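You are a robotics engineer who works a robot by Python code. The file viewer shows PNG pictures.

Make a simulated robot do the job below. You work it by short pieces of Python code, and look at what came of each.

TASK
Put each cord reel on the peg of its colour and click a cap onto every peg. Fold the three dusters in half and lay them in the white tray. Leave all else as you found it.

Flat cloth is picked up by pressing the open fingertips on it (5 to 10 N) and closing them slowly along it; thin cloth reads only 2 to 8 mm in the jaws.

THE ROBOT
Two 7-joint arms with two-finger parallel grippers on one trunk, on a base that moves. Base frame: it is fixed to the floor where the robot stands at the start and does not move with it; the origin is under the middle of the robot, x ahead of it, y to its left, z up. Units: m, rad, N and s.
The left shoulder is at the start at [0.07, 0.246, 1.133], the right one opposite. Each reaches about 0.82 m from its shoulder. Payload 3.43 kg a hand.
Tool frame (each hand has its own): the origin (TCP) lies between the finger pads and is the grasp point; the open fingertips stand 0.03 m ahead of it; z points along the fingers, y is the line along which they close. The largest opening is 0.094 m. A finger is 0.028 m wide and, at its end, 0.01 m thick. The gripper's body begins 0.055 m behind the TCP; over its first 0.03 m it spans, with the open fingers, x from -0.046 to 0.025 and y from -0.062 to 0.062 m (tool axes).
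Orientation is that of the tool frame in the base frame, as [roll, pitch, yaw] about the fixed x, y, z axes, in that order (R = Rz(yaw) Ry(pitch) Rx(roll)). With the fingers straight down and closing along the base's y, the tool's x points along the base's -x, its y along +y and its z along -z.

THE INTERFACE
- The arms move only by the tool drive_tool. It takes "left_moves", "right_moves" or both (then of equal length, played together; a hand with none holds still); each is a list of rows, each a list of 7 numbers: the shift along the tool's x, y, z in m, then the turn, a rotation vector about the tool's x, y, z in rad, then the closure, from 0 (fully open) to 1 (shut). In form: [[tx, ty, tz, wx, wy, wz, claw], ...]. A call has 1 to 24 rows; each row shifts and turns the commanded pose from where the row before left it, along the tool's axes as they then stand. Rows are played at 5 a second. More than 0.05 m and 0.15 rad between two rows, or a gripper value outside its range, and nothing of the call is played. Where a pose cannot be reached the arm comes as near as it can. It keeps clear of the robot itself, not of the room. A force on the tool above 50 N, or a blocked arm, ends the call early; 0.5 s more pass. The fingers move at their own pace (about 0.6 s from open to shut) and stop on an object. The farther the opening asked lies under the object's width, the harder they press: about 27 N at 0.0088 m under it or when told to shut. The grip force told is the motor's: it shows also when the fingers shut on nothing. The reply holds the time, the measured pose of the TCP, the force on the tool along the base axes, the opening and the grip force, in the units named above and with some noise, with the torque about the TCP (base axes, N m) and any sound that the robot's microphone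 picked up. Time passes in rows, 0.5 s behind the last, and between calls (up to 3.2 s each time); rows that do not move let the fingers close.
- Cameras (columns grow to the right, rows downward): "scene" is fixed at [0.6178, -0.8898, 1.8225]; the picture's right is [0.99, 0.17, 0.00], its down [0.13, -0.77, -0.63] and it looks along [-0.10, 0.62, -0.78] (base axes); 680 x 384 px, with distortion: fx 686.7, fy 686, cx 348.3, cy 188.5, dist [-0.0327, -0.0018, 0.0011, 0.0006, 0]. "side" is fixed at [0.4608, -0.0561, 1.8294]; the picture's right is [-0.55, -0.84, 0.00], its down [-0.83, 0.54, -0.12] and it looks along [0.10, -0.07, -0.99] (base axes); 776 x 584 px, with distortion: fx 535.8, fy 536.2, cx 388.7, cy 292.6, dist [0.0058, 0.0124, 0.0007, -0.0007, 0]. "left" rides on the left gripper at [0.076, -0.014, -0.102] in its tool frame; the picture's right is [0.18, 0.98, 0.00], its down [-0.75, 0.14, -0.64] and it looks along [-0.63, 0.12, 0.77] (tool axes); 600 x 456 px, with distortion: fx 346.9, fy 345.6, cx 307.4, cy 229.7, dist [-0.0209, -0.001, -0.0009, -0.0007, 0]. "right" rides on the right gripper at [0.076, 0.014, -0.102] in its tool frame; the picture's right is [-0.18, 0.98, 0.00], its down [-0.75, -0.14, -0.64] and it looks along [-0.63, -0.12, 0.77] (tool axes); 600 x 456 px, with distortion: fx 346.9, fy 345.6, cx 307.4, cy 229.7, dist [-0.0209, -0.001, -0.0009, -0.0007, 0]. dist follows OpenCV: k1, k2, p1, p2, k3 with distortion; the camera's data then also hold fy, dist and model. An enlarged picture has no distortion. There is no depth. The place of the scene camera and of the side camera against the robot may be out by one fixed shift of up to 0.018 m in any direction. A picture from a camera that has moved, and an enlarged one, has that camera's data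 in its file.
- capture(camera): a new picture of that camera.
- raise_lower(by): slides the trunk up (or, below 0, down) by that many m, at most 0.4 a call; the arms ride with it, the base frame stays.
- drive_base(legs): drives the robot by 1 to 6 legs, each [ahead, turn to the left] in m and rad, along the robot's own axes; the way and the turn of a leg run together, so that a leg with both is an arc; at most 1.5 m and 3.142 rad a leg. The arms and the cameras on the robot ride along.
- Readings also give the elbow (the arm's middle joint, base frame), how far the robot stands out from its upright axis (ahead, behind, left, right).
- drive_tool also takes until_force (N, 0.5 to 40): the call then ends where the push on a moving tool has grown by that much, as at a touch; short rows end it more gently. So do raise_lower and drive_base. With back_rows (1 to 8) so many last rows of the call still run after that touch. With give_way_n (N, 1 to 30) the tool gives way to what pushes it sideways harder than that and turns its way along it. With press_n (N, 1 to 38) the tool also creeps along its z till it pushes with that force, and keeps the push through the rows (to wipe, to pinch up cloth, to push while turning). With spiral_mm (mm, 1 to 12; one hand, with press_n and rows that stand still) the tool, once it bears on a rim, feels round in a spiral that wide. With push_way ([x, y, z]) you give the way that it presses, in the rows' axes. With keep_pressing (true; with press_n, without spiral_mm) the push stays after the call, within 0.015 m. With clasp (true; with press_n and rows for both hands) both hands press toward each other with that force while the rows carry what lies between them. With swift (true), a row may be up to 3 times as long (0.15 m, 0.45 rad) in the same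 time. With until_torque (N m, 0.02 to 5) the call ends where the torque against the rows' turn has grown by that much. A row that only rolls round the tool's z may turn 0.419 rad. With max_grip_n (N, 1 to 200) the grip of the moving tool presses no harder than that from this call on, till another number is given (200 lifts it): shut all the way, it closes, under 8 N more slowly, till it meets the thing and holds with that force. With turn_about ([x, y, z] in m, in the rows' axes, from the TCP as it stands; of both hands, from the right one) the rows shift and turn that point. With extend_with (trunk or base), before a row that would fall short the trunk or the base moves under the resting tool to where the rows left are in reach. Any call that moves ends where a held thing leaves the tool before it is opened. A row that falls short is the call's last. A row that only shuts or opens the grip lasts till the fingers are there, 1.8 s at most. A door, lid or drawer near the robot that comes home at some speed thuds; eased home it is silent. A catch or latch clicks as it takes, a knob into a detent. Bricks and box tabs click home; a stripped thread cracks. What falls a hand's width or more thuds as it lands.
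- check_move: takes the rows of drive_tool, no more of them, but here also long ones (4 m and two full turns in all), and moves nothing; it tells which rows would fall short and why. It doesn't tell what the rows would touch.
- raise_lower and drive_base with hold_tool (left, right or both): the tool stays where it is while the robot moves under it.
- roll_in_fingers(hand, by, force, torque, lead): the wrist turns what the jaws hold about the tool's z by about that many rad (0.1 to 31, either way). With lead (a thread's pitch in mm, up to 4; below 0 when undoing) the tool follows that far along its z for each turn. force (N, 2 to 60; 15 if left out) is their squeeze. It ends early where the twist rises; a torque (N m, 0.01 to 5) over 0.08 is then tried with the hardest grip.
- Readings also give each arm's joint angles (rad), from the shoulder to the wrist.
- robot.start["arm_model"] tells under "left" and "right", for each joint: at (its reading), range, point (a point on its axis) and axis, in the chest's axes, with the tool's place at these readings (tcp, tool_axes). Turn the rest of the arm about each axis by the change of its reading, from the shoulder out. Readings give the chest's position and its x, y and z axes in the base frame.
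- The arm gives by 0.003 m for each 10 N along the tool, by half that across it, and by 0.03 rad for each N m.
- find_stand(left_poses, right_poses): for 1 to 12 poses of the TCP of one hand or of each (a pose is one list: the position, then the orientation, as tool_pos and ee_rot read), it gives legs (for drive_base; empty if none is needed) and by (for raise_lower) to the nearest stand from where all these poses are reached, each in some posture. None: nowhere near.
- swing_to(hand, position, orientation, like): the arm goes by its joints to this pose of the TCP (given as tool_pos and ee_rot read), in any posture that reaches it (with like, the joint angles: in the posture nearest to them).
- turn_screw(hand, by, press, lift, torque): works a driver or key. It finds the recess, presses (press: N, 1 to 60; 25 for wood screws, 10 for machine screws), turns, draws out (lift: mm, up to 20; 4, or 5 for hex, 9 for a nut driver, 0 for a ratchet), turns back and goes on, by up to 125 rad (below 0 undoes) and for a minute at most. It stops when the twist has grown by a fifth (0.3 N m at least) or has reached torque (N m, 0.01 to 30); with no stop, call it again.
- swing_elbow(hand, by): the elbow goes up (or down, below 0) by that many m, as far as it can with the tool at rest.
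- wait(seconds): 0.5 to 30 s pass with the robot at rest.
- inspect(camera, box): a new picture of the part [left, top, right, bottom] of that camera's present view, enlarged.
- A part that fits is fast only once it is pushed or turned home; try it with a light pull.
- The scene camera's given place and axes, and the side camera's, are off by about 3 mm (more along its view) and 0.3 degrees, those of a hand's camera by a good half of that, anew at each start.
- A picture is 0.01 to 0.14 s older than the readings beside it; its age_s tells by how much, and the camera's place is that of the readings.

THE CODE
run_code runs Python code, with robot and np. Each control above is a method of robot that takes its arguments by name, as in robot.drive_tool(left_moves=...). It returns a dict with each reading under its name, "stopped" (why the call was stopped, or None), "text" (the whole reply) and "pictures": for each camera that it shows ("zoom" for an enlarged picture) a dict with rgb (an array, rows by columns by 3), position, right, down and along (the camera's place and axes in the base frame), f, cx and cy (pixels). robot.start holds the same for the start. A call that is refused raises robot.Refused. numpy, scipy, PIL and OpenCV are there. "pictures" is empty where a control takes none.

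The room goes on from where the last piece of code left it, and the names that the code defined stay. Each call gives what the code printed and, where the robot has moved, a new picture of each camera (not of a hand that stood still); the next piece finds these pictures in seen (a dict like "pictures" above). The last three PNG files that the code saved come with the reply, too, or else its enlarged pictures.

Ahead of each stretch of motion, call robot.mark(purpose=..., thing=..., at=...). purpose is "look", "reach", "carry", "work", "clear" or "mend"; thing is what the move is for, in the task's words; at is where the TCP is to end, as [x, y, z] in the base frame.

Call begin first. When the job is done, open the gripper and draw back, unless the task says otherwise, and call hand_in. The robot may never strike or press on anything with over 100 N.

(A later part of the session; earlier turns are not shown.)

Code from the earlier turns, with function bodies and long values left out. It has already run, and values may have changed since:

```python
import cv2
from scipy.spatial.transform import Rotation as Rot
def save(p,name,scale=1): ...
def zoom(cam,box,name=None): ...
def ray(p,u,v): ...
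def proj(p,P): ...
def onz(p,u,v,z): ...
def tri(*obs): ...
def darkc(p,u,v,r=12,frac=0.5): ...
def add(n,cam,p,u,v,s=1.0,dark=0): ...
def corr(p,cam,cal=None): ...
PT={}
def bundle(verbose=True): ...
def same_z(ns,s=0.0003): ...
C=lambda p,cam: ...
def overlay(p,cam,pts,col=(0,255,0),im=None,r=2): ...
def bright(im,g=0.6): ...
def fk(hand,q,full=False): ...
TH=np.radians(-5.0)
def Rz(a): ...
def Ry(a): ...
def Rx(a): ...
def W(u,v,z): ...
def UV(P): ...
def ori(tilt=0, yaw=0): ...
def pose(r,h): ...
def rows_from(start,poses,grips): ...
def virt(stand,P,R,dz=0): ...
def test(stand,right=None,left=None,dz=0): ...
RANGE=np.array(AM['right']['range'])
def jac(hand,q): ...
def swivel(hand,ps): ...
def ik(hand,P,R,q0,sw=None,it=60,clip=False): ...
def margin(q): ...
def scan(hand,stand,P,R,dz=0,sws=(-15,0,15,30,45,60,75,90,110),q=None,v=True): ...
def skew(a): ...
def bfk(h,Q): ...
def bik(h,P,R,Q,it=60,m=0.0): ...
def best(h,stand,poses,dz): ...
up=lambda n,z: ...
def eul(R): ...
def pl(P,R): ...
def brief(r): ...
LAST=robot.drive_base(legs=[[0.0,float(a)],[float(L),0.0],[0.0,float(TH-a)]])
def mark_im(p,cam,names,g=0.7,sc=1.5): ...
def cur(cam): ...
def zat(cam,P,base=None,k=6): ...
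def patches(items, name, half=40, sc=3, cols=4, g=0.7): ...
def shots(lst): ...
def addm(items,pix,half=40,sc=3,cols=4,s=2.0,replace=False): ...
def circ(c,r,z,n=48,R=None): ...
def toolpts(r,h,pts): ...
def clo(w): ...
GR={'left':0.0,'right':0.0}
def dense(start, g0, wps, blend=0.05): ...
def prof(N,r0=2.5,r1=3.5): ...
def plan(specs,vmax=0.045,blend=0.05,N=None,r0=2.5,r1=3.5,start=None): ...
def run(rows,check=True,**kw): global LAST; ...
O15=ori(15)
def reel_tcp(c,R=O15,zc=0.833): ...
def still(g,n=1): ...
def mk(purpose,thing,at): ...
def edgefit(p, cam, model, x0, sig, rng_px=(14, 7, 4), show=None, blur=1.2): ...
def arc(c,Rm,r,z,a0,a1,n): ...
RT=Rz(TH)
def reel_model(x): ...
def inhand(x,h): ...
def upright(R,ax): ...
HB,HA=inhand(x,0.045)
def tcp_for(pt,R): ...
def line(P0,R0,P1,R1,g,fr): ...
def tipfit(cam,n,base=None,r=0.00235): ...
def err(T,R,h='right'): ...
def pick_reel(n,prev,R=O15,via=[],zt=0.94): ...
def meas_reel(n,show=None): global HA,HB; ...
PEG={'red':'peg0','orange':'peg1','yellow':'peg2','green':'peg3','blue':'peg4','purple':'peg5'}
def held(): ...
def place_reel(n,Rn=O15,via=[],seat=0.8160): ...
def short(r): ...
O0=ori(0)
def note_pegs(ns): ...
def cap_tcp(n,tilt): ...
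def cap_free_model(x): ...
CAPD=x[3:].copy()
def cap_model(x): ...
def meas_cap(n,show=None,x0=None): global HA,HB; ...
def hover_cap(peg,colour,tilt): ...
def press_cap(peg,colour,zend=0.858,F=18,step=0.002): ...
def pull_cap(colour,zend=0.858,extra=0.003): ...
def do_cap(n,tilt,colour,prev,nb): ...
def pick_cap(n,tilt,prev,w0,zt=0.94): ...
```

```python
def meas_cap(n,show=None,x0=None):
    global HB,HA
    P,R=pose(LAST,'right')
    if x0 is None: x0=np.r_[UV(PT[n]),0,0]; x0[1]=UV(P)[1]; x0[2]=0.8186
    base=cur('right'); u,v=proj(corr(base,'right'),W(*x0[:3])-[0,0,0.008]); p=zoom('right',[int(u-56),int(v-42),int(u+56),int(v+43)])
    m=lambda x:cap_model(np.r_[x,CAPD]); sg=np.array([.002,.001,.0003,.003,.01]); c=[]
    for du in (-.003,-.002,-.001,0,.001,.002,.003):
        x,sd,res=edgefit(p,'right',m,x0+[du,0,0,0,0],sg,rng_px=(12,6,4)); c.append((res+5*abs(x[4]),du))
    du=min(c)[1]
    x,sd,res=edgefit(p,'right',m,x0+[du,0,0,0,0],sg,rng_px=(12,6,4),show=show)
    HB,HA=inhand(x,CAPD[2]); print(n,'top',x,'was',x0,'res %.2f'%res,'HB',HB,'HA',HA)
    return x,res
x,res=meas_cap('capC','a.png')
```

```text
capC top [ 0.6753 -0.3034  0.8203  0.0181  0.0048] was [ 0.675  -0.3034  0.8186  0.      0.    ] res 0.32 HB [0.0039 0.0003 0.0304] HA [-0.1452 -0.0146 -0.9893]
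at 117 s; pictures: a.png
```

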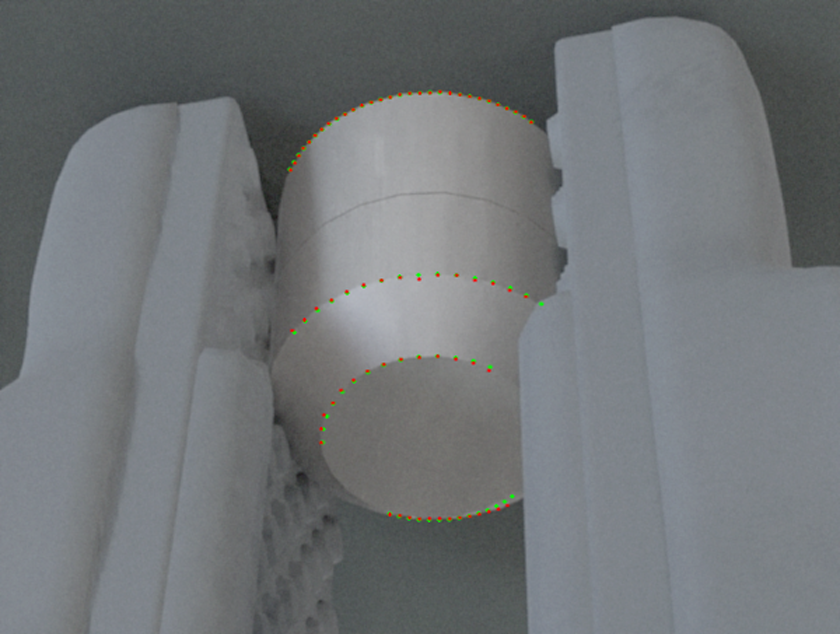

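```python
VIEW=[50]
def cap_model(x):
    c=W(*x[:3]); Rm=RT@Rot.from_rotvec([x[3],x[4],0]).as_matrix()
    far=arc(c,Rm,x[6],0,-35,35,14) if VIEW[0]>45 else arc(c,Rm,x[5],-x[8],-22,22,14)
    return [far,arc(c,Rm,x[6],0,140,260,18),arc(c,Rm,x[5],-x[8],130,225,16),arc(c,Rm,x[5],-x[7],130,235,30)]
_mc=meas_cap
def meas_cap(n,show=None,x0=None):
    top=PT[n] if x0 is None else W(*x0[:3]); d=UV(top+W(0.007,0,0)-corr(cur('right'),'right')['position'])
    VIEW[0]=np.degrees(np.arctan2(d[0],-d[2])); print('view',VIEW[0])
    return _mc(n,show,x0)
x,res=meas_cap('capC','a.png')
```

```text
view 43.343909615454905
capC top [ 0.6754 -0.3034  0.8201  0.0222  0.006 ] was [ 0.675  -0.3034  0.8186  0.      0.    ] res 0.23 HB [0.0038 0.0003 0.0306] HA [-0.1464 -0.0186 -0.989 ]
at 117 s; pictures: a.png
```

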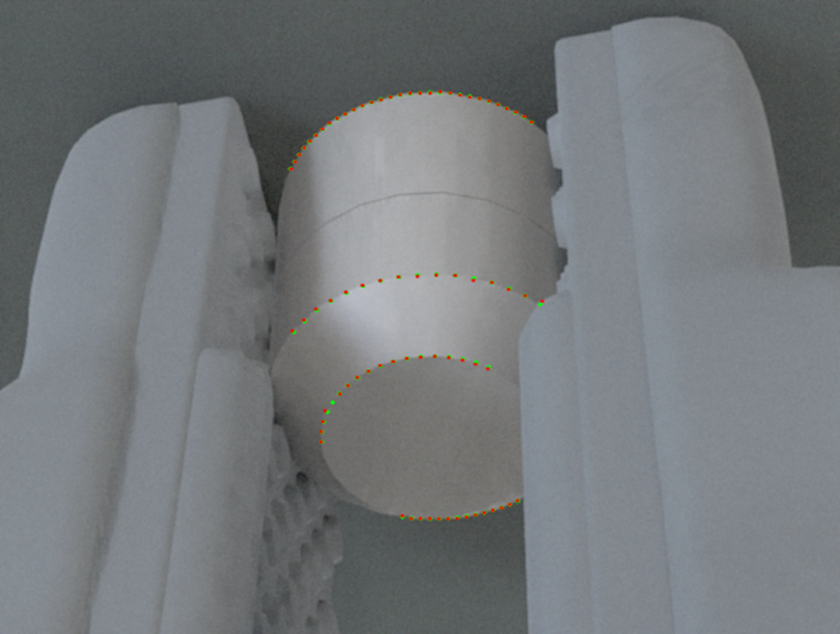

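```python
def remeas():
    b,a=held(); return meas_cap('held','a.png',x0=np.r_[UV(b+a*CAPD[2]),-UV(a)[1],UV(a)[0]])
hover_cap('peg3','green',8); note_pegs(['peg4'])
x,res=remeas(); b,a=held(); print('off',UV(PT['peg3']-b)*1000)
```

```text
t=120.7 stopped=None
 right uvz [0.7517 0.108  0.9103] F [-0.3  1.3 -0.1] T [-0.17 -0.04 -0.01] w 0.0168 gf 27.4 elbow [ 0.494 -0.004  1.314] q [ 2.37  0.29  0.34  1.74 -0.57 -0.8   0.84]
  err mm [-1.1  0.7  0.3] mrad [ 1.2 -0.   2.2]
  off [ 1.1072 -0.7615 -4.347 ] axis [-0.     -0.0012  1.    ]
   peg4 [-1.2 -1.3] px res 0.63
view 44.47960034903604
held top [ 0.7525  0.1078  0.8986 -0.0074 -0.0006] was [ 0.7525  0.1078  0.8985  0.0012 -0.    ] res 0.23 HB [0.0038 0.0002 0.0305] HA [-0.1459 -0.01   -0.9892]
off [ 1.1355 -0.6252 -4.4621]
at 121 s; pictures: scene, right, side, a.png
```

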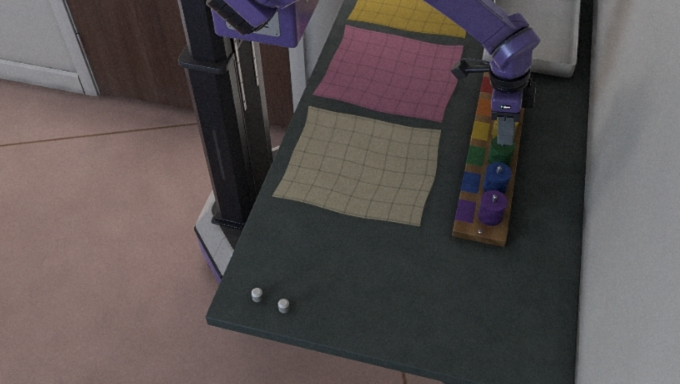

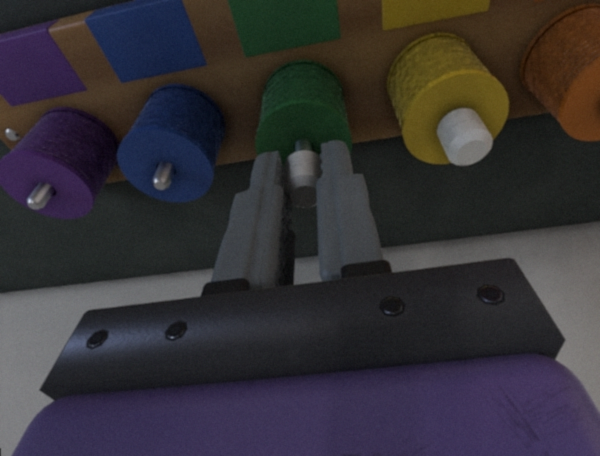

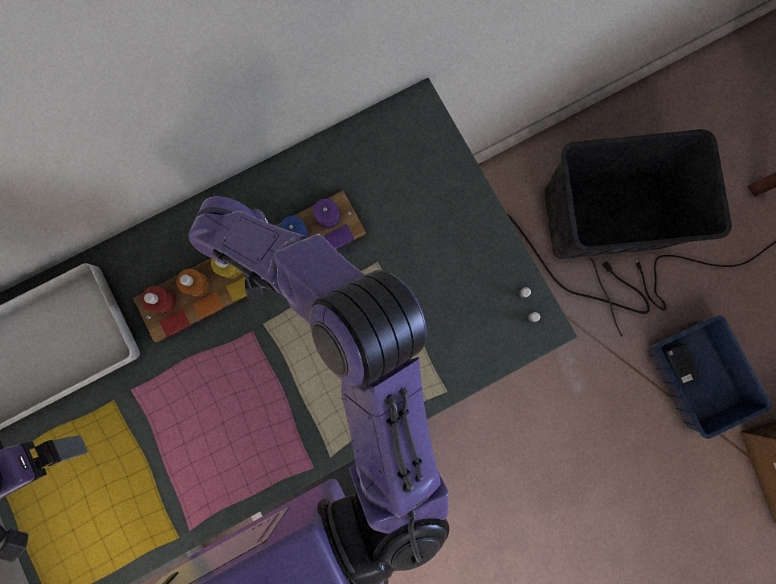

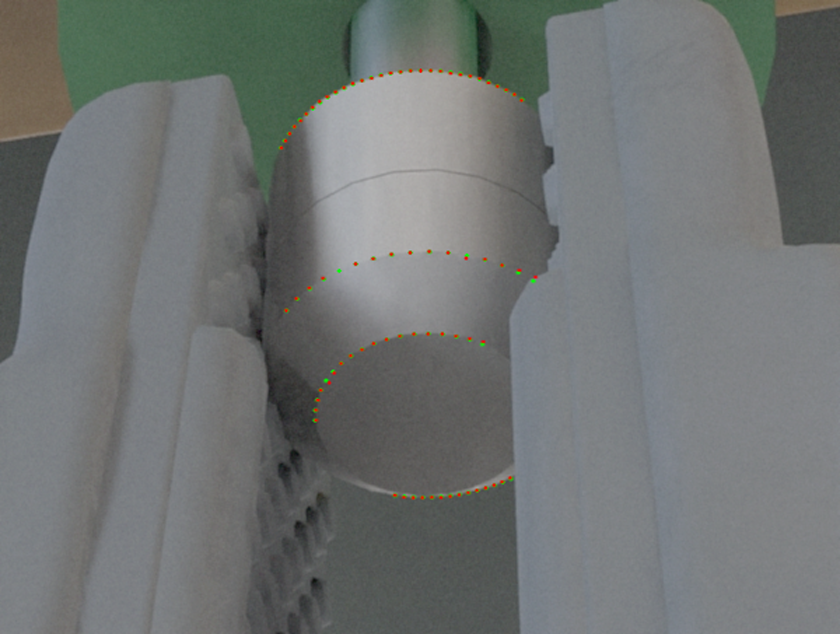

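```python
press_cap('peg3','green',F=20)
if 'snap' in LAST['text'] and held()[0][2]<0.8672: print(pull_cap('green'))
```

```text
t=123.3 stopped=None
 right uvz [0.7524 0.1075 0.897 ] F [-0.6 -0.2 16.8] T [-0.28  0.09  0.  ] w 0.0168 gf 27.3 elbow [ 0.501 -0.     1.308] q [ 2.34  0.28  0.33  1.74 -0.59 -0.76  0.84] 
  heard: snap
  bottom [0.7534 0.1071 0.8663] axis [-0.0086  0.0093  0.9999]
t=124.7 stopped=None
 right uvz [0.7526 0.1073 0.897 ] F [-0.7  2.6 -5.9] T [-0.13  0.01  0.  ] w 0.0168 gf 26.5 elbow [ 0.499 -0.002  1.309] q [ 2.35  0.28  0.33  1.74 -0.58 -0.76  0.83]
  rose -0.0 mm, Fz -5.9
(np.float64(-7.956590536650765e-06), -5.9)
at 125 s; pictures: scene, right, side
```

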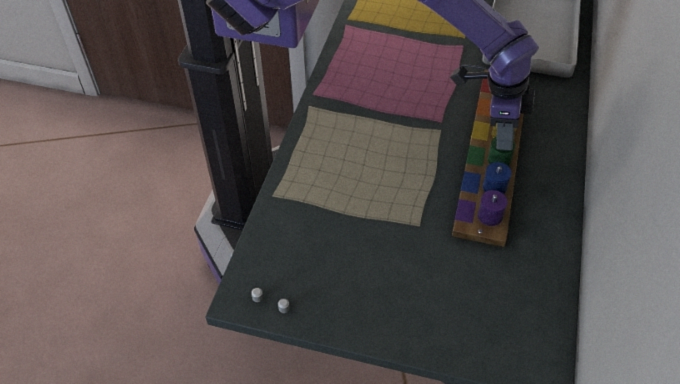

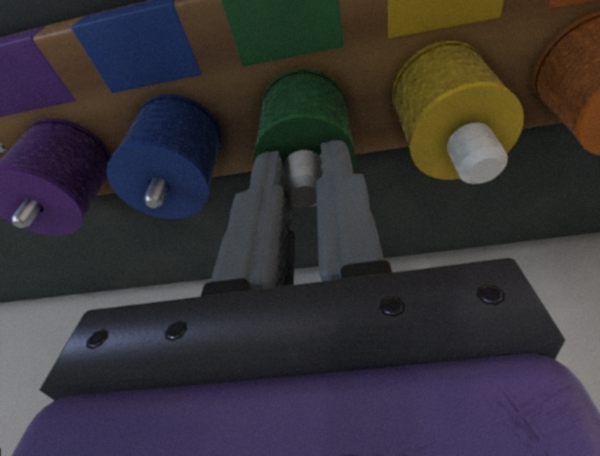

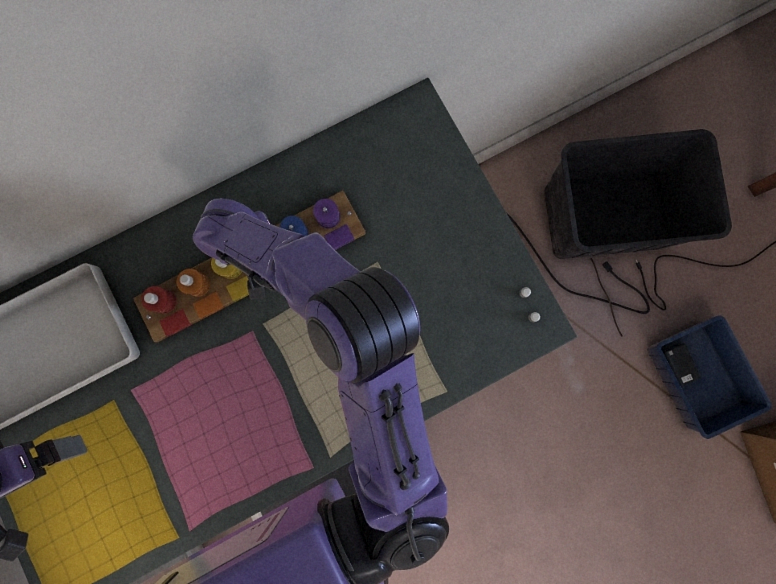

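```python
ZT=0.8015
print(do_cap('capB',0,'blue','green',['peg5']))
```

```text
t=126.0 stopped=None
 right uvz [0.7527 0.1072 0.897 ] F [-0.2  2.2  0. ] T [-0.3  -0.02 -0.02] w 0.0336 gf 0.2 elbow [ 0.499 -0.001  1.309] q [ 2.35  0.28  0.33  1.74 -0.58 -0.76  0.83] 
  right_mean force: [-0.02, 2.12, -0.09]
t=130.7 stopped=None
 right uvz [ 0.4467 -0.2996  0.8365] F [ 0.3  0.2 -0.1] T [-0.02  0.03  0.01] w 0.0168 gf 27.2 elbow [ 0.391 -0.129  1.312] q [ 2.66  0.67 -0.99  1.88  0.32 -0.54 -1.15] 
  right_mean force: [0.42, 0.3, -0.4]
  err mm [-0.1 -0.7  2.5] mrad [-6.6 -3.  -0.3]
view 35.08376379850704
capB top [ 0.4465 -0.2995  0.8193 -0.0072  0.0044] was [ 0.4468 -0.2996  0.8186  0.      0.    ] res 0.21 HB [0.0004 0.0002 0.0363] HA [-0.0074  0.0006 -1.    ]
t=134.6 stopped=None
 right uvz [0.7553 0.0366 0.9157] F [ 0.1  0.8 -0.1] T [-0.1  -0.01  0.01] w 0.0168 gf 26.6 elbow [0.502 0.121 1.311] q [ 2.35 -0.21 -0.27  1.61  0.72 -0.96 -0.12]
  err mm [ 1.4 -0.2  0.3] mrad [-2.2  2.4 -1.3]
  off [-1.3604  0.3278 -4.2767] axis [0.0024 0.0022 1.    ]
   peg5 [-1.4 -2. ] px res 0.67
t=137.1 stopped=None
 right uvz [0.7534 0.0371 0.9024] F [-0.5 -1.5 15.1] T [-0.05  0.07  0.01] w 0.0168 gf 26.9 elbow [0.507 0.12  1.305] q [ 2.32 -0.2  -0.27  1.61  0.71 -0.92 -0.13] 
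  heard: snap
  bottom [0.7534 0.0372 0.8661] axis [-0.0036  0.0042  1.    ]
t=138.2 stopped=None
 right uvz [0.7536 0.0369 0.9023] F [-0.9  0.5 -4. ] T [-0.1  -0.02  0.  ] w 0.0168 gf 27.5 elbow [0.506 0.121 1.306] q [ 2.33 -0.2  -0.26  1.61  0.71 -0.93 -0.13]
  rose -0.1 mm, Fz -4.0
(np.float64(-9.912430140146533e-05), -4.0)
at 138 s; pictures: scene, right, side, a.png
```

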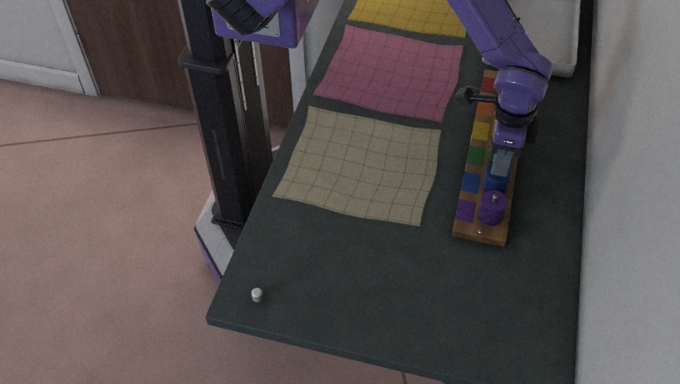

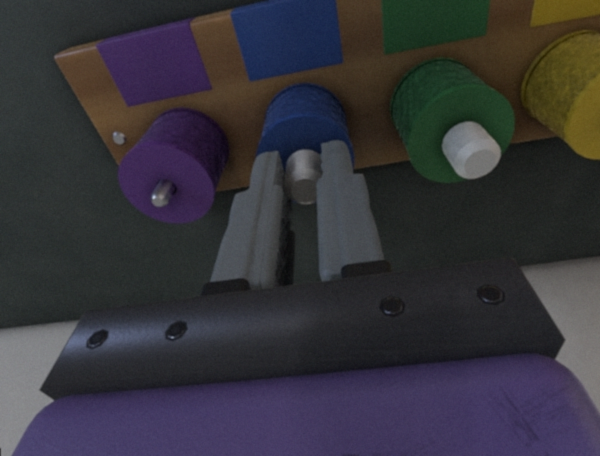

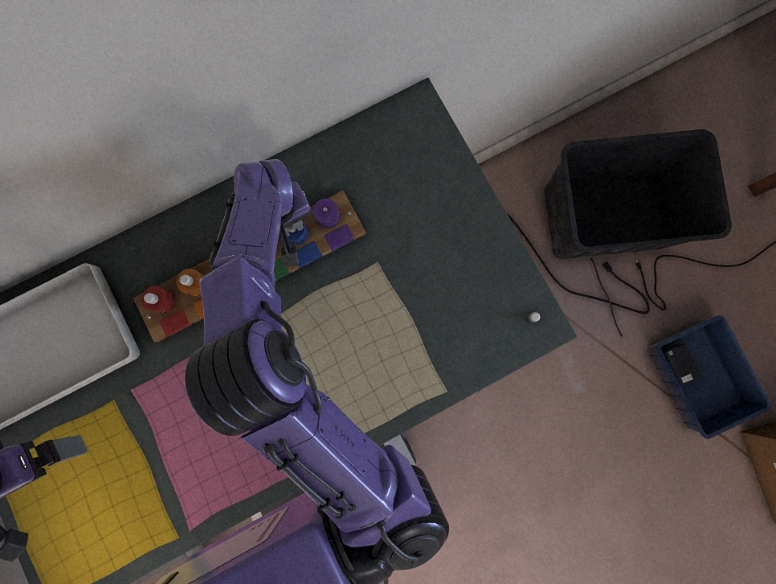

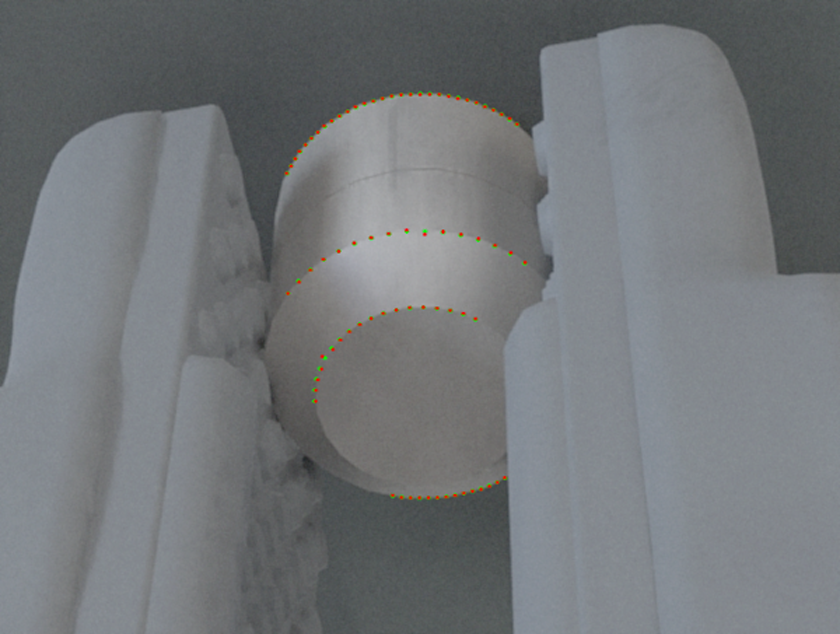

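```python
print(do_cap('capA',0,'purple','blue',[]))
```

```text
t=138.8 stopped=None
 right uvz [0.7539 0.037  0.9047] F [-0.6  0.2 -0.7] T [-0.02 -0.08 -0.01] w 0.0340 gf 0.2 elbow [0.506 0.121 1.307] q [ 2.33 -0.2  -0.26  1.61  0.71 -0.93 -0.13] 
  right_mean force: [-0.43, 0.39, -2.15]
t=143.4 stopped=None
 right uvz [ 0.398  -0.2898  0.8336] F [ 0.1  0.5 -0.8] T [-0.06  0.    0.  ] w 0.0168 gf 27.0 elbow [ 0.386 -0.128  1.317] q [ 2.68  0.66 -1.11  1.98  0.52 -0.5  -1.44] 
  right_mean force: [-0.31, 0.48, -0.61]
  err mm [ 0.1  0.3 -0.4] mrad [ 3.6 -2.  -0.3]
view 35.56255664560314
capA top [ 0.3974 -0.2895  0.8203 -0.0043 -0.001 ] was [ 0.3979 -0.2898  0.8186  0.      0.    ] res 0.13 HB [0.0006 0.0001 0.0324] HA [-0.001   0.0079 -1.    ]
t=147.1 stopped=None
 right uvz [ 0.7546 -0.0335  0.9107] F [ 0.4  0.4 -0.1] T [-0.05  0.05  0.  ] w 0.0168 gf 27.3 elbow [0.518 0.103 1.296] q [ 2.26 -0.16 -0.45  1.56  0.86 -1.02 -0.31]
  err mm [ 0.2 -0.1 -0.8] mrad [-4.3 -1.  -0.3]
  off [-0.2188  0.2376 -3.1671] axis [-0.001   0.0043  1.    ]
t=149.7 stopped=None
 right uvz [ 0.754  -0.033   0.8982] F [-1.8 -0.4 13.2] T [-0.09  0.06 -0.02] w 0.0168 gf 27.4 elbow [0.522 0.101 1.289] q [ 2.24 -0.15 -0.44  1.55  0.86 -0.99 -0.32] 
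  heard: snap
  bottom [ 0.7536 -0.0329  0.8658] axis [-0.004   0.0083  1.    ]
t=150.8 stopped=None
 right uvz [ 0.7543 -0.0331  0.8982] F [-0.9  1.1 -3.6] T [-0.07  0.02  0.01] w 0.0168 gf 27.3 elbow [0.521 0.101 1.29 ] q [ 2.24 -0.15 -0.44  1.55  0.85 -1.   -0.32]
  rose 0.0 mm, Fz -3.6
(np.float64(3.181652383554834e-06), -3.6)
at 151 s; pictures: scene, right, side, a.png
```

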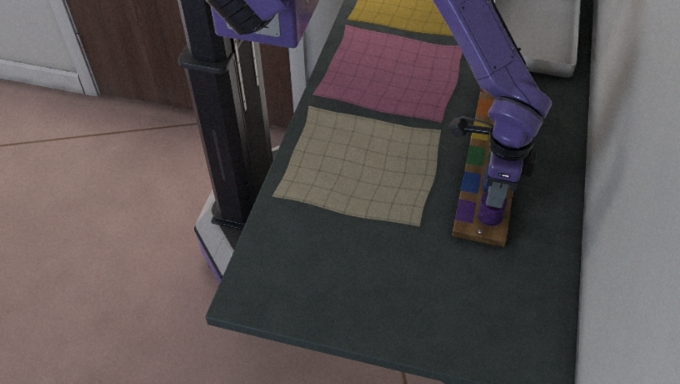

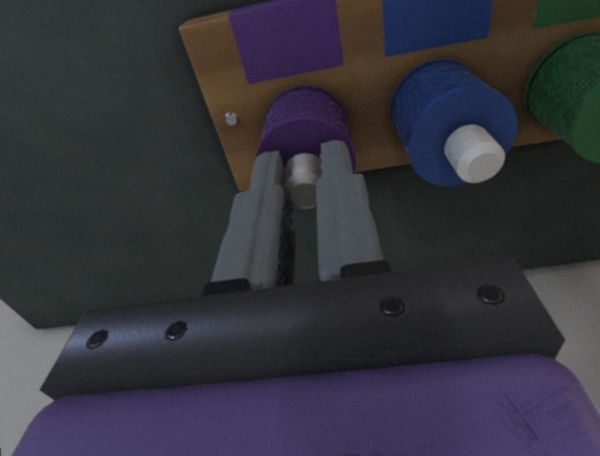

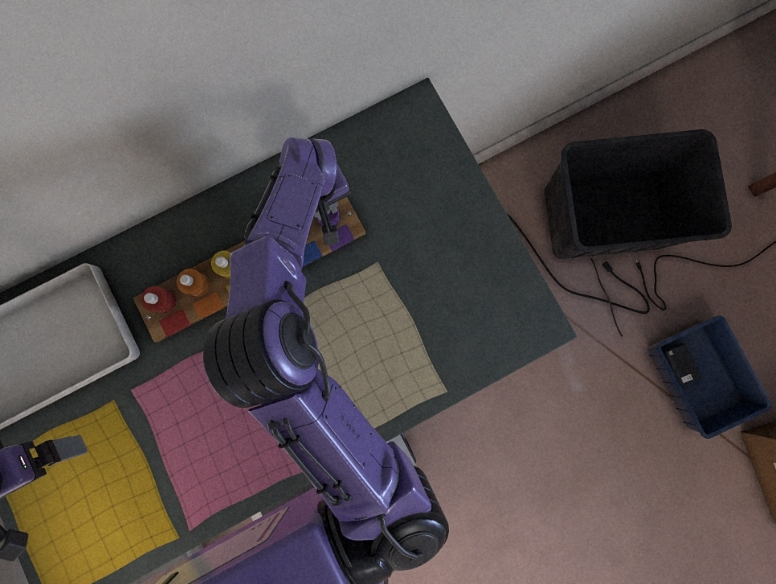

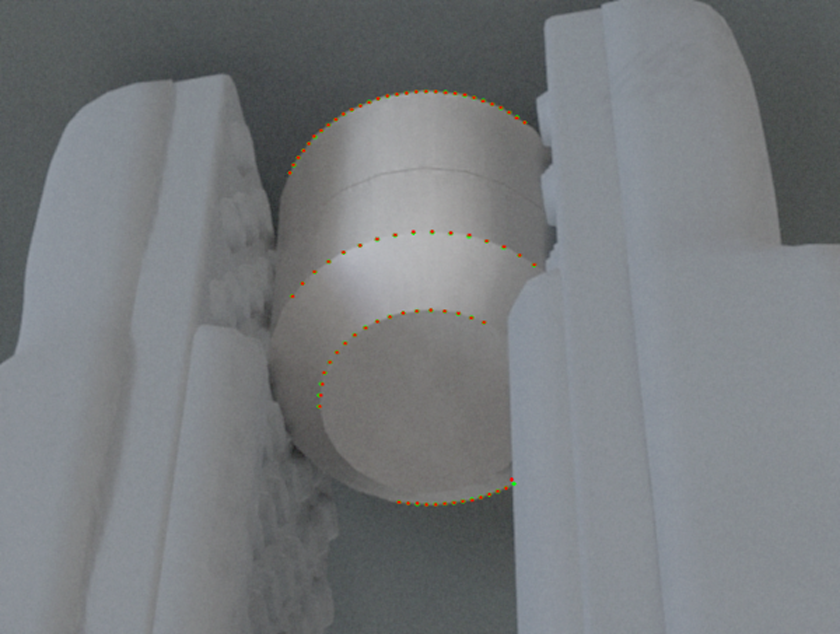

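```python
def rect(p,cam,z,ur=(0.30,0.96),vr=(-0.14,0.80),res=0.001,grid=0.05,g=0.7):
    us=np.arange(ur[1],ur[0],-res); vs=np.arange(vr[1],vr[0],-res)
    U,V=np.meshgrid(us,vs,indexing='ij'); P=np.stack([U,V,np.full_like(U,z)],-1).reshape(-1,3)@RT.T
    c=corr(p,cam); q=proj(c,P).astype(np.float32); q[(P-c['position'])@c['along']<0.02]=-10; q=q.reshape(*U.shape,2)
    im=cv2.remap(bright(p['rgb'],g),q[...,0],q[...,1],cv2.INTER_LINEAR)
    if grid:
        for u in np.arange(np.ceil(ur[0]/grid)*grid,ur[1],grid):
            y=int(round((ur[1]-u)/res)); cv2.putText(im,'%.2f'%u,(0,y),0,0.35,(255,255,0),1)
            for v in np.arange(np.ceil(vr[0]/grid)*grid,vr[1],grid): cv2.circle(im,(int(round((vr[1]-v)/res)),y),1,(0,255,255),-1)
        for v in np.arange(np.ceil(vr[0]/grid)*grid,vr[1],grid): cv2.putText(im,'%.2f'%v,(int(round((vr[1]-v)/res))-12,10),0,0.35,(255,255,0),1)
    return im
save(rect(zoom('scene',[240,0,640,240]),'scene',0.801),'a.png')
save(rect(zoom('side',[0,240,460,584]),'side',0.801),'b.png')
save(rect(cur('left'),'left',0.801),'c.png')
```

```text
at 151 s; pictures: a.png, b.png, c.png
```

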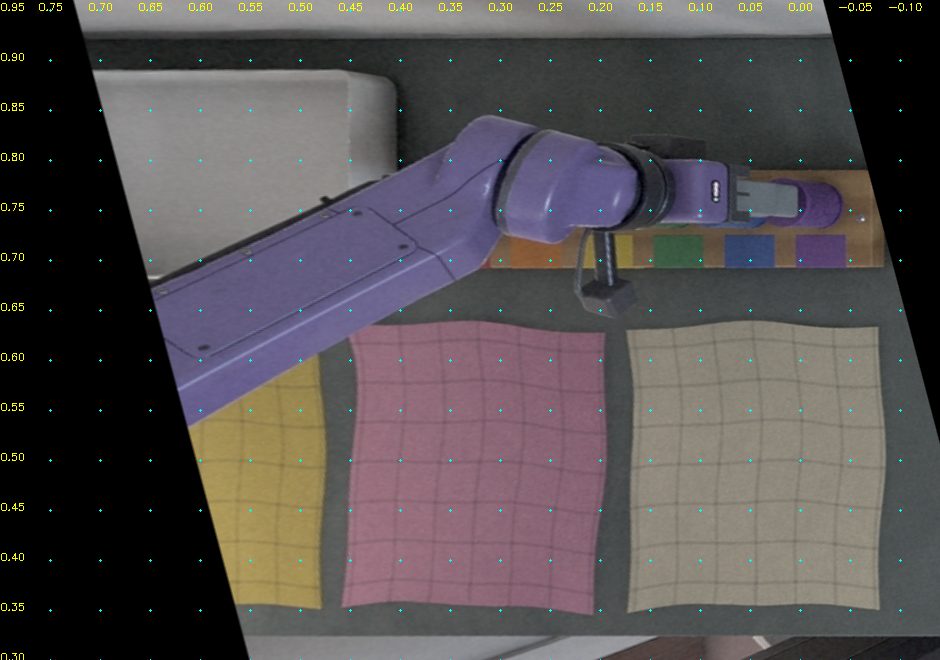

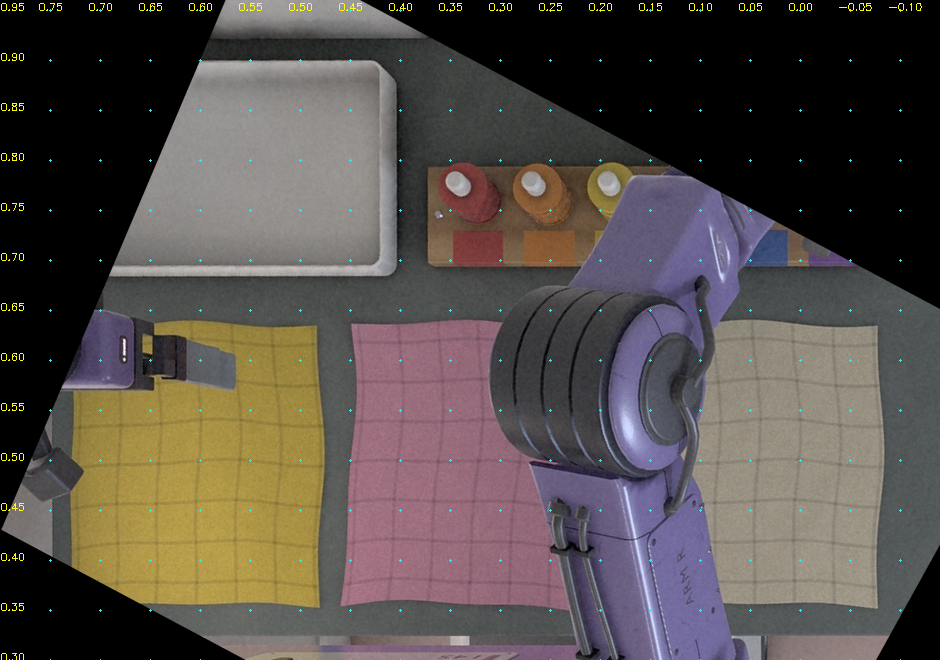

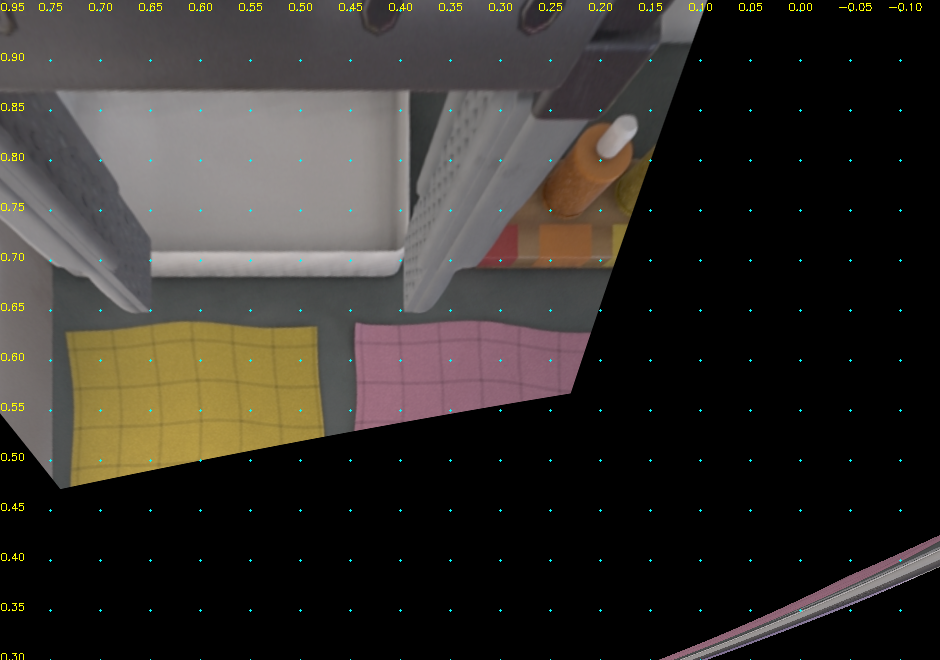

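```python
def chest(r): return np.array(r['chest position']),np.array(r['chest axes']).T
def simik(h,q,poses,ch,wt=None,kn=0.0,sub=4,lim=0.06,rw=1.0):
    c,Rc=ch; q=np.array(q,float); out=[]; wt=np.ones(7) if wt is None else np.array(wt,float)
    p0,R0=fk(h,q); prev=(p0,R0)
    for P,R in poses:
        P=Rc.T@(P-c); R=Rc.T@R; w=Rot.from_matrix(R@prev[1].T).as_rotvec()
        for s in range(1,sub+1):
            Pt=prev[0]+(P-prev[0])*s/sub; Rt=Rot.from_rotvec(w*s/sub).as_matrix()@prev[1]
            for it in range(3):
                p,r,ps,ax=[a[0] for a in bfk(h,q[None])]
                J=np.vstack([np.cross(ax,p-ps).T,ax.T]); e=np.r_[Pt-p,Rot.from_matrix(Rt@r.T).as_rotvec()]
                Wi=np.diag(1/wt); Jp=Wi@J.T@np.linalg.inv(J@Wi@J.T+1e-5*np.eye(6)); N=np.eye(7)-Jp@J
                push=np.maximum(0,RANGE[:,0]+lim-q)-np.maximum(0,q-(RANGE[:,1]-lim))
                q=q+Jp@e+N@push*2+(N@(kn*(RANGE.mean(1)-q)/(np.ptp(RANGE,axis=1)/2)**2) if it==0 else 0)
        prev=(P,R); p,r,ps,ax=[a[0] for a in bfk(h,q[None])]
        out.append((q.copy(),UV(c+Rc@ps[3]),np.degrees(swivel(h,ps)),UV(c+Rc@ps[5])))
    return out
ch=chest(LAST)
def poses_of(st,wps,**kw):
    g=dict(GR); rows,tr=plan({'right':wps},start={'right':st},**kw); return tr['right']
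tests=[('left',[2.71,-0.009,0.696,1.792,0.021,-1.206,1.148],[(W(.56,.5,1.05),ori(0),0)],[2.9,0.74,0.58,2.32,-0.41,-1.41,1.35]),
('right',[2.962,-0.325,-0.471,2.22,0.761,-1.117,-0.412],[(W(.755,.008,.965),O15,0)],[2.55,-0.18,-0.3,1.82,0.81,-0.7,-0.42]),
('right',[2.35,-0.28,0.29,1.68,-0.21,-0.47,0.8],[(W(.7476,.247,.955),O15,0),(W(.744,-.285,.935),O15,0),(W(.744,-.285,.855),O15,0)],[2.22,0.94,0.04,1.16,-0.33,-0.84,-0.25]),
('right',[2.22,0.94,0.04,1.16,-0.33,-0.84,-0.25],[(W(.744,-.285,.955),O15,0),(W(.7495,.317,.96),O15,0),(W(.7495,.317,.938),O15,0)],[2.41,-0.25,0.49,1.55,-0.27,-0.77,1.05]),
('right',[2.35,0.28,0.33,1.74,-0.58,-0.76,0.83],[(W(.7527,.107,.955),ori(8),0),(W(.4467,-.3,.94),O0,0),(W(.4467,-.3,.836),O0,0)],[2.66,0.67,-0.99,1.88,0.32,-0.54,-1.15]),
('right',[2.66,0.67,-0.99,1.88,0.32,-0.54,-1.15],[(W(.4467,-.3,.94),O0,0),(W(.755,.037,.94),O0,0),(W(.755,.037,.915),O0,0)],[2.35,-0.21,-0.27,1.61,0.72,-0.96,-0.12])]
for h,q,wps,qe in tests:
    p,r=fk(h,q); st=(ch[0]+ch[1]@p,ch[1]@r); ps=poses_of(st,wps)
    print(h,'true',qe)
    for kn in (0,0.02,0.1):
        print('    ',kn,np.round(simik(h,q,ps,ch,kn=kn)[-1][0],2))
```

```text
left true [2.9, 0.74, 0.58, 2.32, -0.41, -1.41, 1.35]
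     0 [ 2.91  0.73  0.57  2.32 -0.41 -1.41  1.34]
     0.02 [ 2.91  0.74  0.57  2.32 -0.41 -1.41  1.34]
     0.1 [ 2.91  0.74  0.57  2.32 -0.41 -1.41  1.35]
right true [2.55, -0.18, -0.3, 1.82, 0.81, -0.7, -0.42]
     0 [ 2.53 -0.25 -0.35  1.82  0.94 -0.75 -0.5 ]
     0.02 [ 2.55 -0.19 -0.3   1.82  0.83 -0.71 -0.44]
     0.1 [ 2.59 -0.02 -0.18  1.82  0.44 -0.62 -0.2 ]
right true [2.22, 0.94, 0.04, 1.16, -0.33, -0.84, -0.25]
     0 [ 2.22  0.96  0.06  1.17 -0.36 -0.85 -0.23]
     0.02 [ 2.22  0.97  0.08  1.17 -0.38 -0.85 -0.22]
     0.1 [ 2.21  0.99  0.11  1.17 -0.42 -0.87 -0.19]
right true [2.41, -0.25, 0.49, 1.55, -0.27, -0.77, 1.05]
     0 [ 2.46 -0.34  0.41  1.55 -0.06 -0.73  0.9 ]
     0.02 [ 2.45 -0.32  0.43  1.55 -0.12 -0.73  0.94]
     0.1 [ 2.4  -0.23  0.51  1.55 -0.32 -0.78  1.1 ]
right true [2.66, 0.67, -0.99, 1.88, 0.32, -0.54, -1.15]
     0 [ 2.76  0.73 -1.    1.87  0.09 -0.54 -0.97]
     0.02 [ 2.76  0.72 -1.    1.87  0.1  -0.54 -0.98]
     0.1 [ 2.73  0.71 -0.99  1.87  0.15 -0.54 -1.02]
right true [2.35, -0.21, -0.27, 1.61, 0.72, -0.96, -0.12]
     0 [ 2.34 -0.21 -0.27  1.61  0.73 -0.97 -0.12]
     0.02 [ 2.36 -0.15 -0.22  1.61  0.61 -0.95 -0.06]
     0.1 [ 2.39  0.04 -0.06  1.61  0.25 -0.91  0.16]
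at 151 s; pictures: none, as the robot has not moved
```

```python
def simik(h,q,poses,ch,zone=0.35,ks=0.1,sub=4,lim=0.06):
    c,Rc=ch; q=np.array(q,float); out=[]
    prev=fk(h,q)
    for P,R in poses:
        P=Rc.T@(P-c); R=Rc.T@R; w=Rot.from_matrix(R@prev[1].T).as_rotvec()
        for s in range(1,sub+1):
            Pt=prev[0]+(P-prev[0])*s/sub; Rt=Rot.from_rotvec(w*s/sub).as_matrix()@prev[1]
            for it in range(2):
                p,r,ps,ax=[a[0] for a in bfk(h,q[None])]
                J=np.vstack([np.cross(ax,p-ps).T,ax.T]); e=np.r_[Pt-p,Rot.from_matrix(Rt@r.T).as_rotvec()]
                Jp=J.T@np.linalg.inv(J@J.T+1e-5*np.eye(6)); N=np.eye(7)-Jp@J
                pu=lambda z:np.maximum(0,RANGE[:,0]+z-q)-np.maximum(0,q-(RANGE[:,1]-z))
                q=q+Jp@e+N@(pu(lim)*3+(ks*pu(zone) if it==0 else 0))
        prev=(P,R); p,r,ps,ax=[a[0] for a in bfk(h,q[None])]
        out.append((q.copy(),UV(c+Rc@ps[3]),np.degrees(swivel(h,ps)),UV(c+Rc@ps[5])))
    return out
TP=[]
for h,q,wps,qe in tests:
    p,r=fk(h,q); TP.append(poses_of((ch[0]+ch[1]@p,ch[1]@r),wps))
for zone in (0.2,0.3,0.45,0.6):
    for ks in (0.05,0.2,0.6):
        print(zone,ks,[round(float(np.abs(simik(h,q,ps,ch,zone,ks)[-1][0]-qe).max()),2) for (h,q,w,qe),ps in zip(tests,TP)])
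```

```text
0.2 0.05 [0.01, 0.11, 0.03, 0.2, 0.22, 0.01]
0.2 0.2 [0.01, 0.06, 0.04, 0.16, 0.18, 0.01]
0.2 0.6 [0.03, 0.02, 0.06, 0.09, 0.08, 0.01]
0.3 0.05 [0.01, 0.08, 0.04, 0.18, 0.2, 0.01]
0.3 0.2 [0.01, 0.02, 0.06, 0.11, 0.1, 0.02]
0.3 0.6 [0.11, 0.14, 0.12, 0.05, 0.08, 0.11]
0.45 0.05 [0.01, 0.05, 0.05, 0.15, 0.17, 0.01]
0.45 0.2 [0.03, 0.13, 0.12, 0.01, 0.04, 0.11]
0.45 0.6 [0.33, 0.35, 0.24, 0.27, 0.37, 0.35]
0.6 0.05 [0.01, 0.02, 0.08, 0.1, 0.13, 0.01]
0.6 0.2 [0.16, 0.23, 0.22, 0.16, 0.2, 0.19]
0.6 0.6 [0.52, 0.57, 0.55, 0.51, 0.67, 0.56]
at 151 s; pictures: none, as the robot has not moved
```

```python
simik.__defaults__=(0.35,0.22,4,0.06)
BASE=np.array([0.2364,0.2972,0])
def chest_at(hd,dz): return BASE+[0,0,1.1326+dz],Rz(TH+np.radians(hd))
YAW={'right':90,'left':-90}
def tipT(u,v,z,tilt,h,yaw=None):
    R=ori(tilt,YAW[h] if yaw is None else yaw); return W(u,v,z)-0.03*R[:,2],R
DUS={'beige':(0.493,0.043),'pink':(0.494,0.321),'yellow':(0.494,0.602)}
HS=0.087; TV=0.565; SG={'right':-1,'left':1}
def seg(h,q,ch,wps,label,v=True):
    p,r=fk(h,q); ps=poses_of((ch[0]+ch[1]@p,ch[1]@r),[(P,R,0) for P,R in wps]); o=simik(h,q,ps,ch)
    Q=np.array([x[0] for x in o]); mg=np.minimum(Q-RANGE[:,0],RANGE[:,1]-Q); k=np.unravel_index(mg.argmin(),mg.shape)
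    e=np.linalg.norm(ch[0]+ch[1]@fk(h,Q[-1])[0]-wps[-1][0])
    if v: print('   %-5s %-12s'%(h,label),np.round(Q[-1],2),'elbow',np.round(o[-1][1],2),'max v %.2f'%max(x[1][1] for x in o),'sw %.0f'%o[-1][2],'margin %.2f j%d'%(mg.min(),k[1]+1),'err %.3f'%e,'maxstep %.2f'%np.abs(np.diff(Q,axis=0)).max())
    return Q[-1]
def routine(h0,h1,dz,tilt=20):
    for h in ('left','right'):
        q=np.array(LAST[h+'_joint angles']); s=SG[h]*HS
        for n,(u,v) in DUS.items():
            c=chest_at(h0 if n=='beige' else h1,dz)
            if n=='beige' and h=='left': wp=[tipT(0.56,0.33,1.0,0,h,-20)]
            elif n=='beige': wp=[tipT(0.754,-0.033,0.94,0,h,0)]
            else: wp=[tipT(0.70,TV+s,0.90,tilt,h)]
            q=seg(h,q,c,wp+[tipT(u,v+s,0.88,0,h),tipT(u,v+s,0.80,0,h)],n+' pinch')
            q=seg(h,q,c,[tipT(u+0.02,v+s,0.97,0,h)],'lift')
            c=chest_at(h1,dz)
            q=seg(h,q,c,[tipT(0.6,TV+s,0.98,tilt/2,h),tipT(0.855,TV+s,0.98,tilt,h),tipT(0.855,TV+s,0.91,tilt,h)],'to tray')
            q=seg(h,q,c,[tipT(0.745,TV+s,0.815,tilt,h)],'lay')
for h0,h1,dz in [(0,12,0.0),(0,12,0.08)]:
    print(h0,h1,dz); routine(h0,h1,dz)
```

```text
0 12 0.0
   left  beige pinch  [ 1.64 -0.34  1.21  1.51 -1.07 -1.42  0.66] elbow [0.54 0.44 1.14] max v 0.74 sw 72 margin 0.04 j2 err 0.000 maxstep 0.14
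   left  lift         [ 1.86 -0.25  1.54  1.51 -0.73 -1.8   0.73] elbow [0.54 0.46 1.21] max v 0.46 sw 74 margin 0.08 j2 err 0.000 maxstep 0.09
   left  to tray      [ 1.47  0.54  1.69  1.13 -1.37 -1.52 -0.73] elbow [0.46 0.75 1.11] max v 0.85 sw 96 margin 0.20 j2 err 0.000 maxstep 0.19
   left  lay          [ 1.3   0.88  1.6   1.67 -1.6  -1.34 -0.53] elbow [0.38 0.81 1.08] max v 0.81 sw 92 margin 0.84 j4 err 0.000 maxstep 0.18
   left  pink pinch   [ 1.39  0.5   1.35  2.22 -1.37 -1.71  0.5 ] elbow [0.46 0.74 1.08] max v 0.84 sw 93 margin 0.24 j4 err 0.000 maxstep 0.14
   left  lift         [ 1.78  0.51  1.59  2.21 -0.75 -1.89  0.53] elbow [0.46 0.74 1.19] max v 0.74 sw 83 margin 0.26 j4 err 0.000 maxstep 0.14
   left  to tray      [ 1.43  0.53  1.76  1.13 -1.4  -1.55 -0.73] elbow [0.46 0.75 1.1 ] max v 0.85 sw 100 margin 0.24 j4 err 0.000 maxstep 0.20
   left  lay          [ 1.24  0.87  1.68  1.67 -1.61 -1.37 -0.54] elbow [0.38 0.81 1.07] max v 0.81 sw 94 margin 0.82 j3 err 0.000 maxstep 0.18
   left  yellow pinch [ 1.22  1.47  1.55  2.3  -1.39 -1.57 -0.45] elbow [0.22 0.86 1.11] max v 0.86 sw 86 margin 0.17 j4 err 0.000 maxstep 0.13
   left  lift         [ 1.55  1.44  1.79  2.29 -0.71 -2.13 -0.2 ] elbow [0.23 0.86 1.14] max v 0.86 sw 93 margin 0.18 j4 err 0.000 maxstep 0.16
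   left  to tray      [ 1.39  0.52  1.84  1.13 -1.44 -1.6  -0.72] elbow [0.46 0.74 1.09] max v 0.86 sw 104 margin 0.24 j4 err 0.000 maxstep 0.19
   left  lay          [ 1.17  0.87  1.77  1.67 -1.63 -1.42 -0.54] elbow [0.38 0.81 1.06] max v 0.81 sw 98 margin 0.73 j3 err 0.000 maxstep 0.18
   right beige pinch  [ 2.58  0.28 -0.41  2.46 -0.02 -0.07 -2.  ] elbow [ 0.45 -0.02  1.35] max v 0.10 sw 0 margin -0.00 j4 err 0.000 maxstep 0.16
   right lift         [ 2.97 -0.38 -0.57  2.46  0.84 -0.96 -2.29] elbow [0.35 0.16 1.4 ] max v 0.16 sw -24 margin -0.03 j1 err 0.000 maxstep 0.36
   right to tray      [ 1.93 -0.24  0.69  0.84 -0.59 -1.21 -0.17] elbow [0.57 0.23 1.21] max v 0.23 sw 32 margin -0.25 j1 err 0.000 maxstep 0.54
   right lay          [ 1.99 -0.24  0.68  1.33 -0.94 -0.93  0.25] elbow [0.57 0.23 1.22] max v 0.23 sw 31 margin 0.15 j2 err 0.000 maxstep 0.17
   right pink pinch   [ 2.3   0.32  0.52  2.54 -1.55 -0.69  0.73] elbow [0.57 0.06 1.3 ] max v 0.22 sw 38 margin -0.08 j4 err 0.000 maxstep 0.21
   right lift         [ 2.74  0.76  0.77  2.56 -0.61 -1.28  0.3 ] elbow [ 0.47 -0.07  1.33] max v 0.05 sw 48 margin -0.09 j4 err 0.000 maxstep 0.24
   right to tray      [ 1.85 -0.16  0.9   0.84 -0.82 -1.31 -0.08] elbow [0.58 0.22 1.19] max v 0.22 sw 47 margin -0.01 j4 err 0.000 maxstep 0.19
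   right lay          [ 1.9  -0.15  0.82  1.33 -1.1  -1.07  0.33] elbow [0.58 0.21 1.2 ] max v 0.21 sw 42 margin 0.26 j2 err 0.000 maxstep 0.17
   right yellow pinch [ 1.85 -0.24  1.07  1.65 -0.98 -1.17  0.69] elbow [0.57 0.24 1.19] max v 0.24 sw 56 margin 0.15 j2 err 0.000 maxstep 0.10
   right lift         [ 2.06 -0.07  1.36  1.66 -0.62 -1.56  0.71] elbow [0.57 0.19 1.26] max v 0.23 sw 59 margin 0.18 j2 err 0.000 maxstep 0.09
   right to tray      [ 1.72 -0.08  1.21  0.84 -1.1  -1.47  0.01] elbow [0.6  0.2  1.16] max v 0.20 sw 67 margin 0.32 j2 err 0.000 maxstep 0.18
   right lay          [ 1.72 -0.01  1.06  1.33 -1.3  -1.3   0.42] elbow [0.6  0.18 1.16] max v 0.19 sw 62 margin 0.35 j2 err 0.000 maxstep 0.17
0 12 0.08
   left  beige pinch  [ 1.33 -0.34  1.17  1.38 -1.33 -1.45  0.64] elbow [0.53 0.44 1.14] max v 0.75 sw 85 margin 0.04 j2 err 0.000 maxstep 0.16
   left  lift         [ 1.57 -0.25  1.51  1.53 -1.   -1.83  0.78] elbow [0.55 0.46 1.21] max v 0.46 sw 88 margin 0.08 j2 err 0.000 maxstep 0.08
   left  to tray      [ 1.31  0.51  1.73  1.07 -1.52 -1.38 -0.8 ] elbow [0.46 0.74 1.15] max v 0.85 sw 99 margin 0.20 j2 err 0.000 maxstep 0.20
   left  lay          [ 1.12  0.81  1.63  1.55 -1.77 -1.19 -0.6 ] elbow [0.38 0.8  1.12] max v 0.80 sw 93 margin 0.85 j3 err 0.000 maxstep 0.16
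   left  pink pinch   [ 1.1   0.5   1.36  2.08 -1.63 -1.7   0.41] elbow [0.43 0.73 1.09] max v 0.83 sw 103 margin 0.30 j4 err 0.000 maxstep 0.16
   left  lift         [ 1.49  0.51  1.56  2.23 -1.04 -1.92  0.56] elbow [0.46 0.74 1.19] max v 0.74 sw 93 margin 0.29 j4 err 0.000 maxstep 0.14
   left  to tray      [ 1.27  0.5   1.81  1.07 -1.56 -1.42 -0.8 ] elbow [0.46 0.74 1.14] max v 0.85 sw 103 margin 0.22 j4 err 0.000 maxstep 0.21
   left  lay          [ 1.06  0.8   1.72  1.55 -1.79 -1.23 -0.61] elbow [0.38 0.8  1.11] max v 0.80 sw 97 margin 0.77 j3 err 0.000 maxstep 0.16
   left  yellow pinch [ 0.96  1.36  1.59  2.16 -1.63 -1.38 -0.5 ] elbow [0.24 0.86 1.16] max v 0.86 sw 84 margin 0.26 j4 err 0.000 maxstep 0.15
   left  lift         [ 1.27  1.46  1.81  2.3  -1.04 -1.87 -0.34] elbow [0.23 0.86 1.2 ] max v 0.86 sw 91 margin 0.21 j4 err 0.000 maxstep 0.14
   left  to tray      [ 1.25  0.49  1.85  1.07 -1.59 -1.44 -0.8 ] elbow [0.46 0.74 1.14] max v 0.86 sw 105 margin 0.23 j4 err 0.000 maxstep 0.20
   left  lay          [ 1.02  0.8   1.77  1.55 -1.8  -1.26 -0.61] elbow [0.38 0.8  1.1 ] max v 0.80 sw 99 margin 0.72 j3 err 0.000 maxstep 0.16
   right beige pinch  [ 2.24  0.39 -0.3   2.31 -0.11  0.14 -2.02] elbow [ 0.5  -0.05  1.36] max v 0.10 sw -1 margin 0.10 j4 err 0.000 maxstep 0.15
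   right lift         [ 2.92  0.11 -0.44  2.48  0.11 -0.47 -1.9 ] elbow [0.37 0.03 1.49] max v 0.03 sw 0 margin 0.03 j4 err 0.000 maxstep 0.16
   right to tray      [ 1.75 -0.27  0.65  0.76 -0.71 -1.1  -0.17] elbow [0.58 0.24 1.24] max v 0.24 sw 34 margin -0.01 j4 err 0.000 maxstep 0.30
   right lay          [ 1.77 -0.28  0.62  1.19 -1.11 -0.88  0.3 ] elbow [0.58 0.24 1.24] max v 0.24 sw 34 margin 0.11 j2 err 0.000 maxstep 0.16
   right pink pinch   [ 1.96  0.29  0.48  2.38 -1.9  -0.76  0.96] elbow [0.61 0.08 1.29] max v 0.24 sw 45 margin 0.03 j4 err 0.000 maxstep 0.20
   right lift         [ 2.59  0.56  0.62  2.58 -0.98 -0.93  0.34] elbow [ 0.51 -0.01  1.42] max v 0.08 sw 43 margin -0.06 j4 err 0.000 maxstep 0.24
   right to tray      [ 1.68 -0.19  0.87  0.76 -0.95 -1.2  -0.09] elbow [0.59 0.23 1.22] max v 0.23 sw 49 margin -0.03 j4 err 0.000 maxstep 0.21
   right lay          [ 1.68 -0.18  0.78  1.19 -1.27 -1.01  0.36] elbow [0.59 0.22 1.22] max v 0.22 sw 47 margin 0.21 j2 err 0.000 maxstep 0.16
   right yellow pinch [ 1.56 -0.24  1.02  1.52 -1.23 -1.21  0.73] elbow [0.58 0.24 1.19] max v 0.24 sw 68 margin 0.15 j2 err 0.000 maxstep 0.13
   right lift         [ 1.81 -0.08  1.33  1.67 -0.9  -1.55  0.79] elbow [0.59 0.2  1.27] max v 0.23 sw 70 margin 0.18 j2 err 0.000 maxstep 0.08
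   right to tray      [ 1.52 -0.11  1.27  0.76 -1.32 -1.39 -0.01] elbow [0.59 0.21 1.19] max v 0.21 sw 75 margin 0.29 j2 err 0.000 maxstep 0.20
   right lay          [ 1.47 -0.03  1.1   1.19 -1.52 -1.28  0.41] elbow [0.6  0.19 1.17] max v 0.20 sw 71 margin 0.32 j2 err 0.000 maxstep 0.16
at 151 s; pictures: none, as the robot has not moved
```

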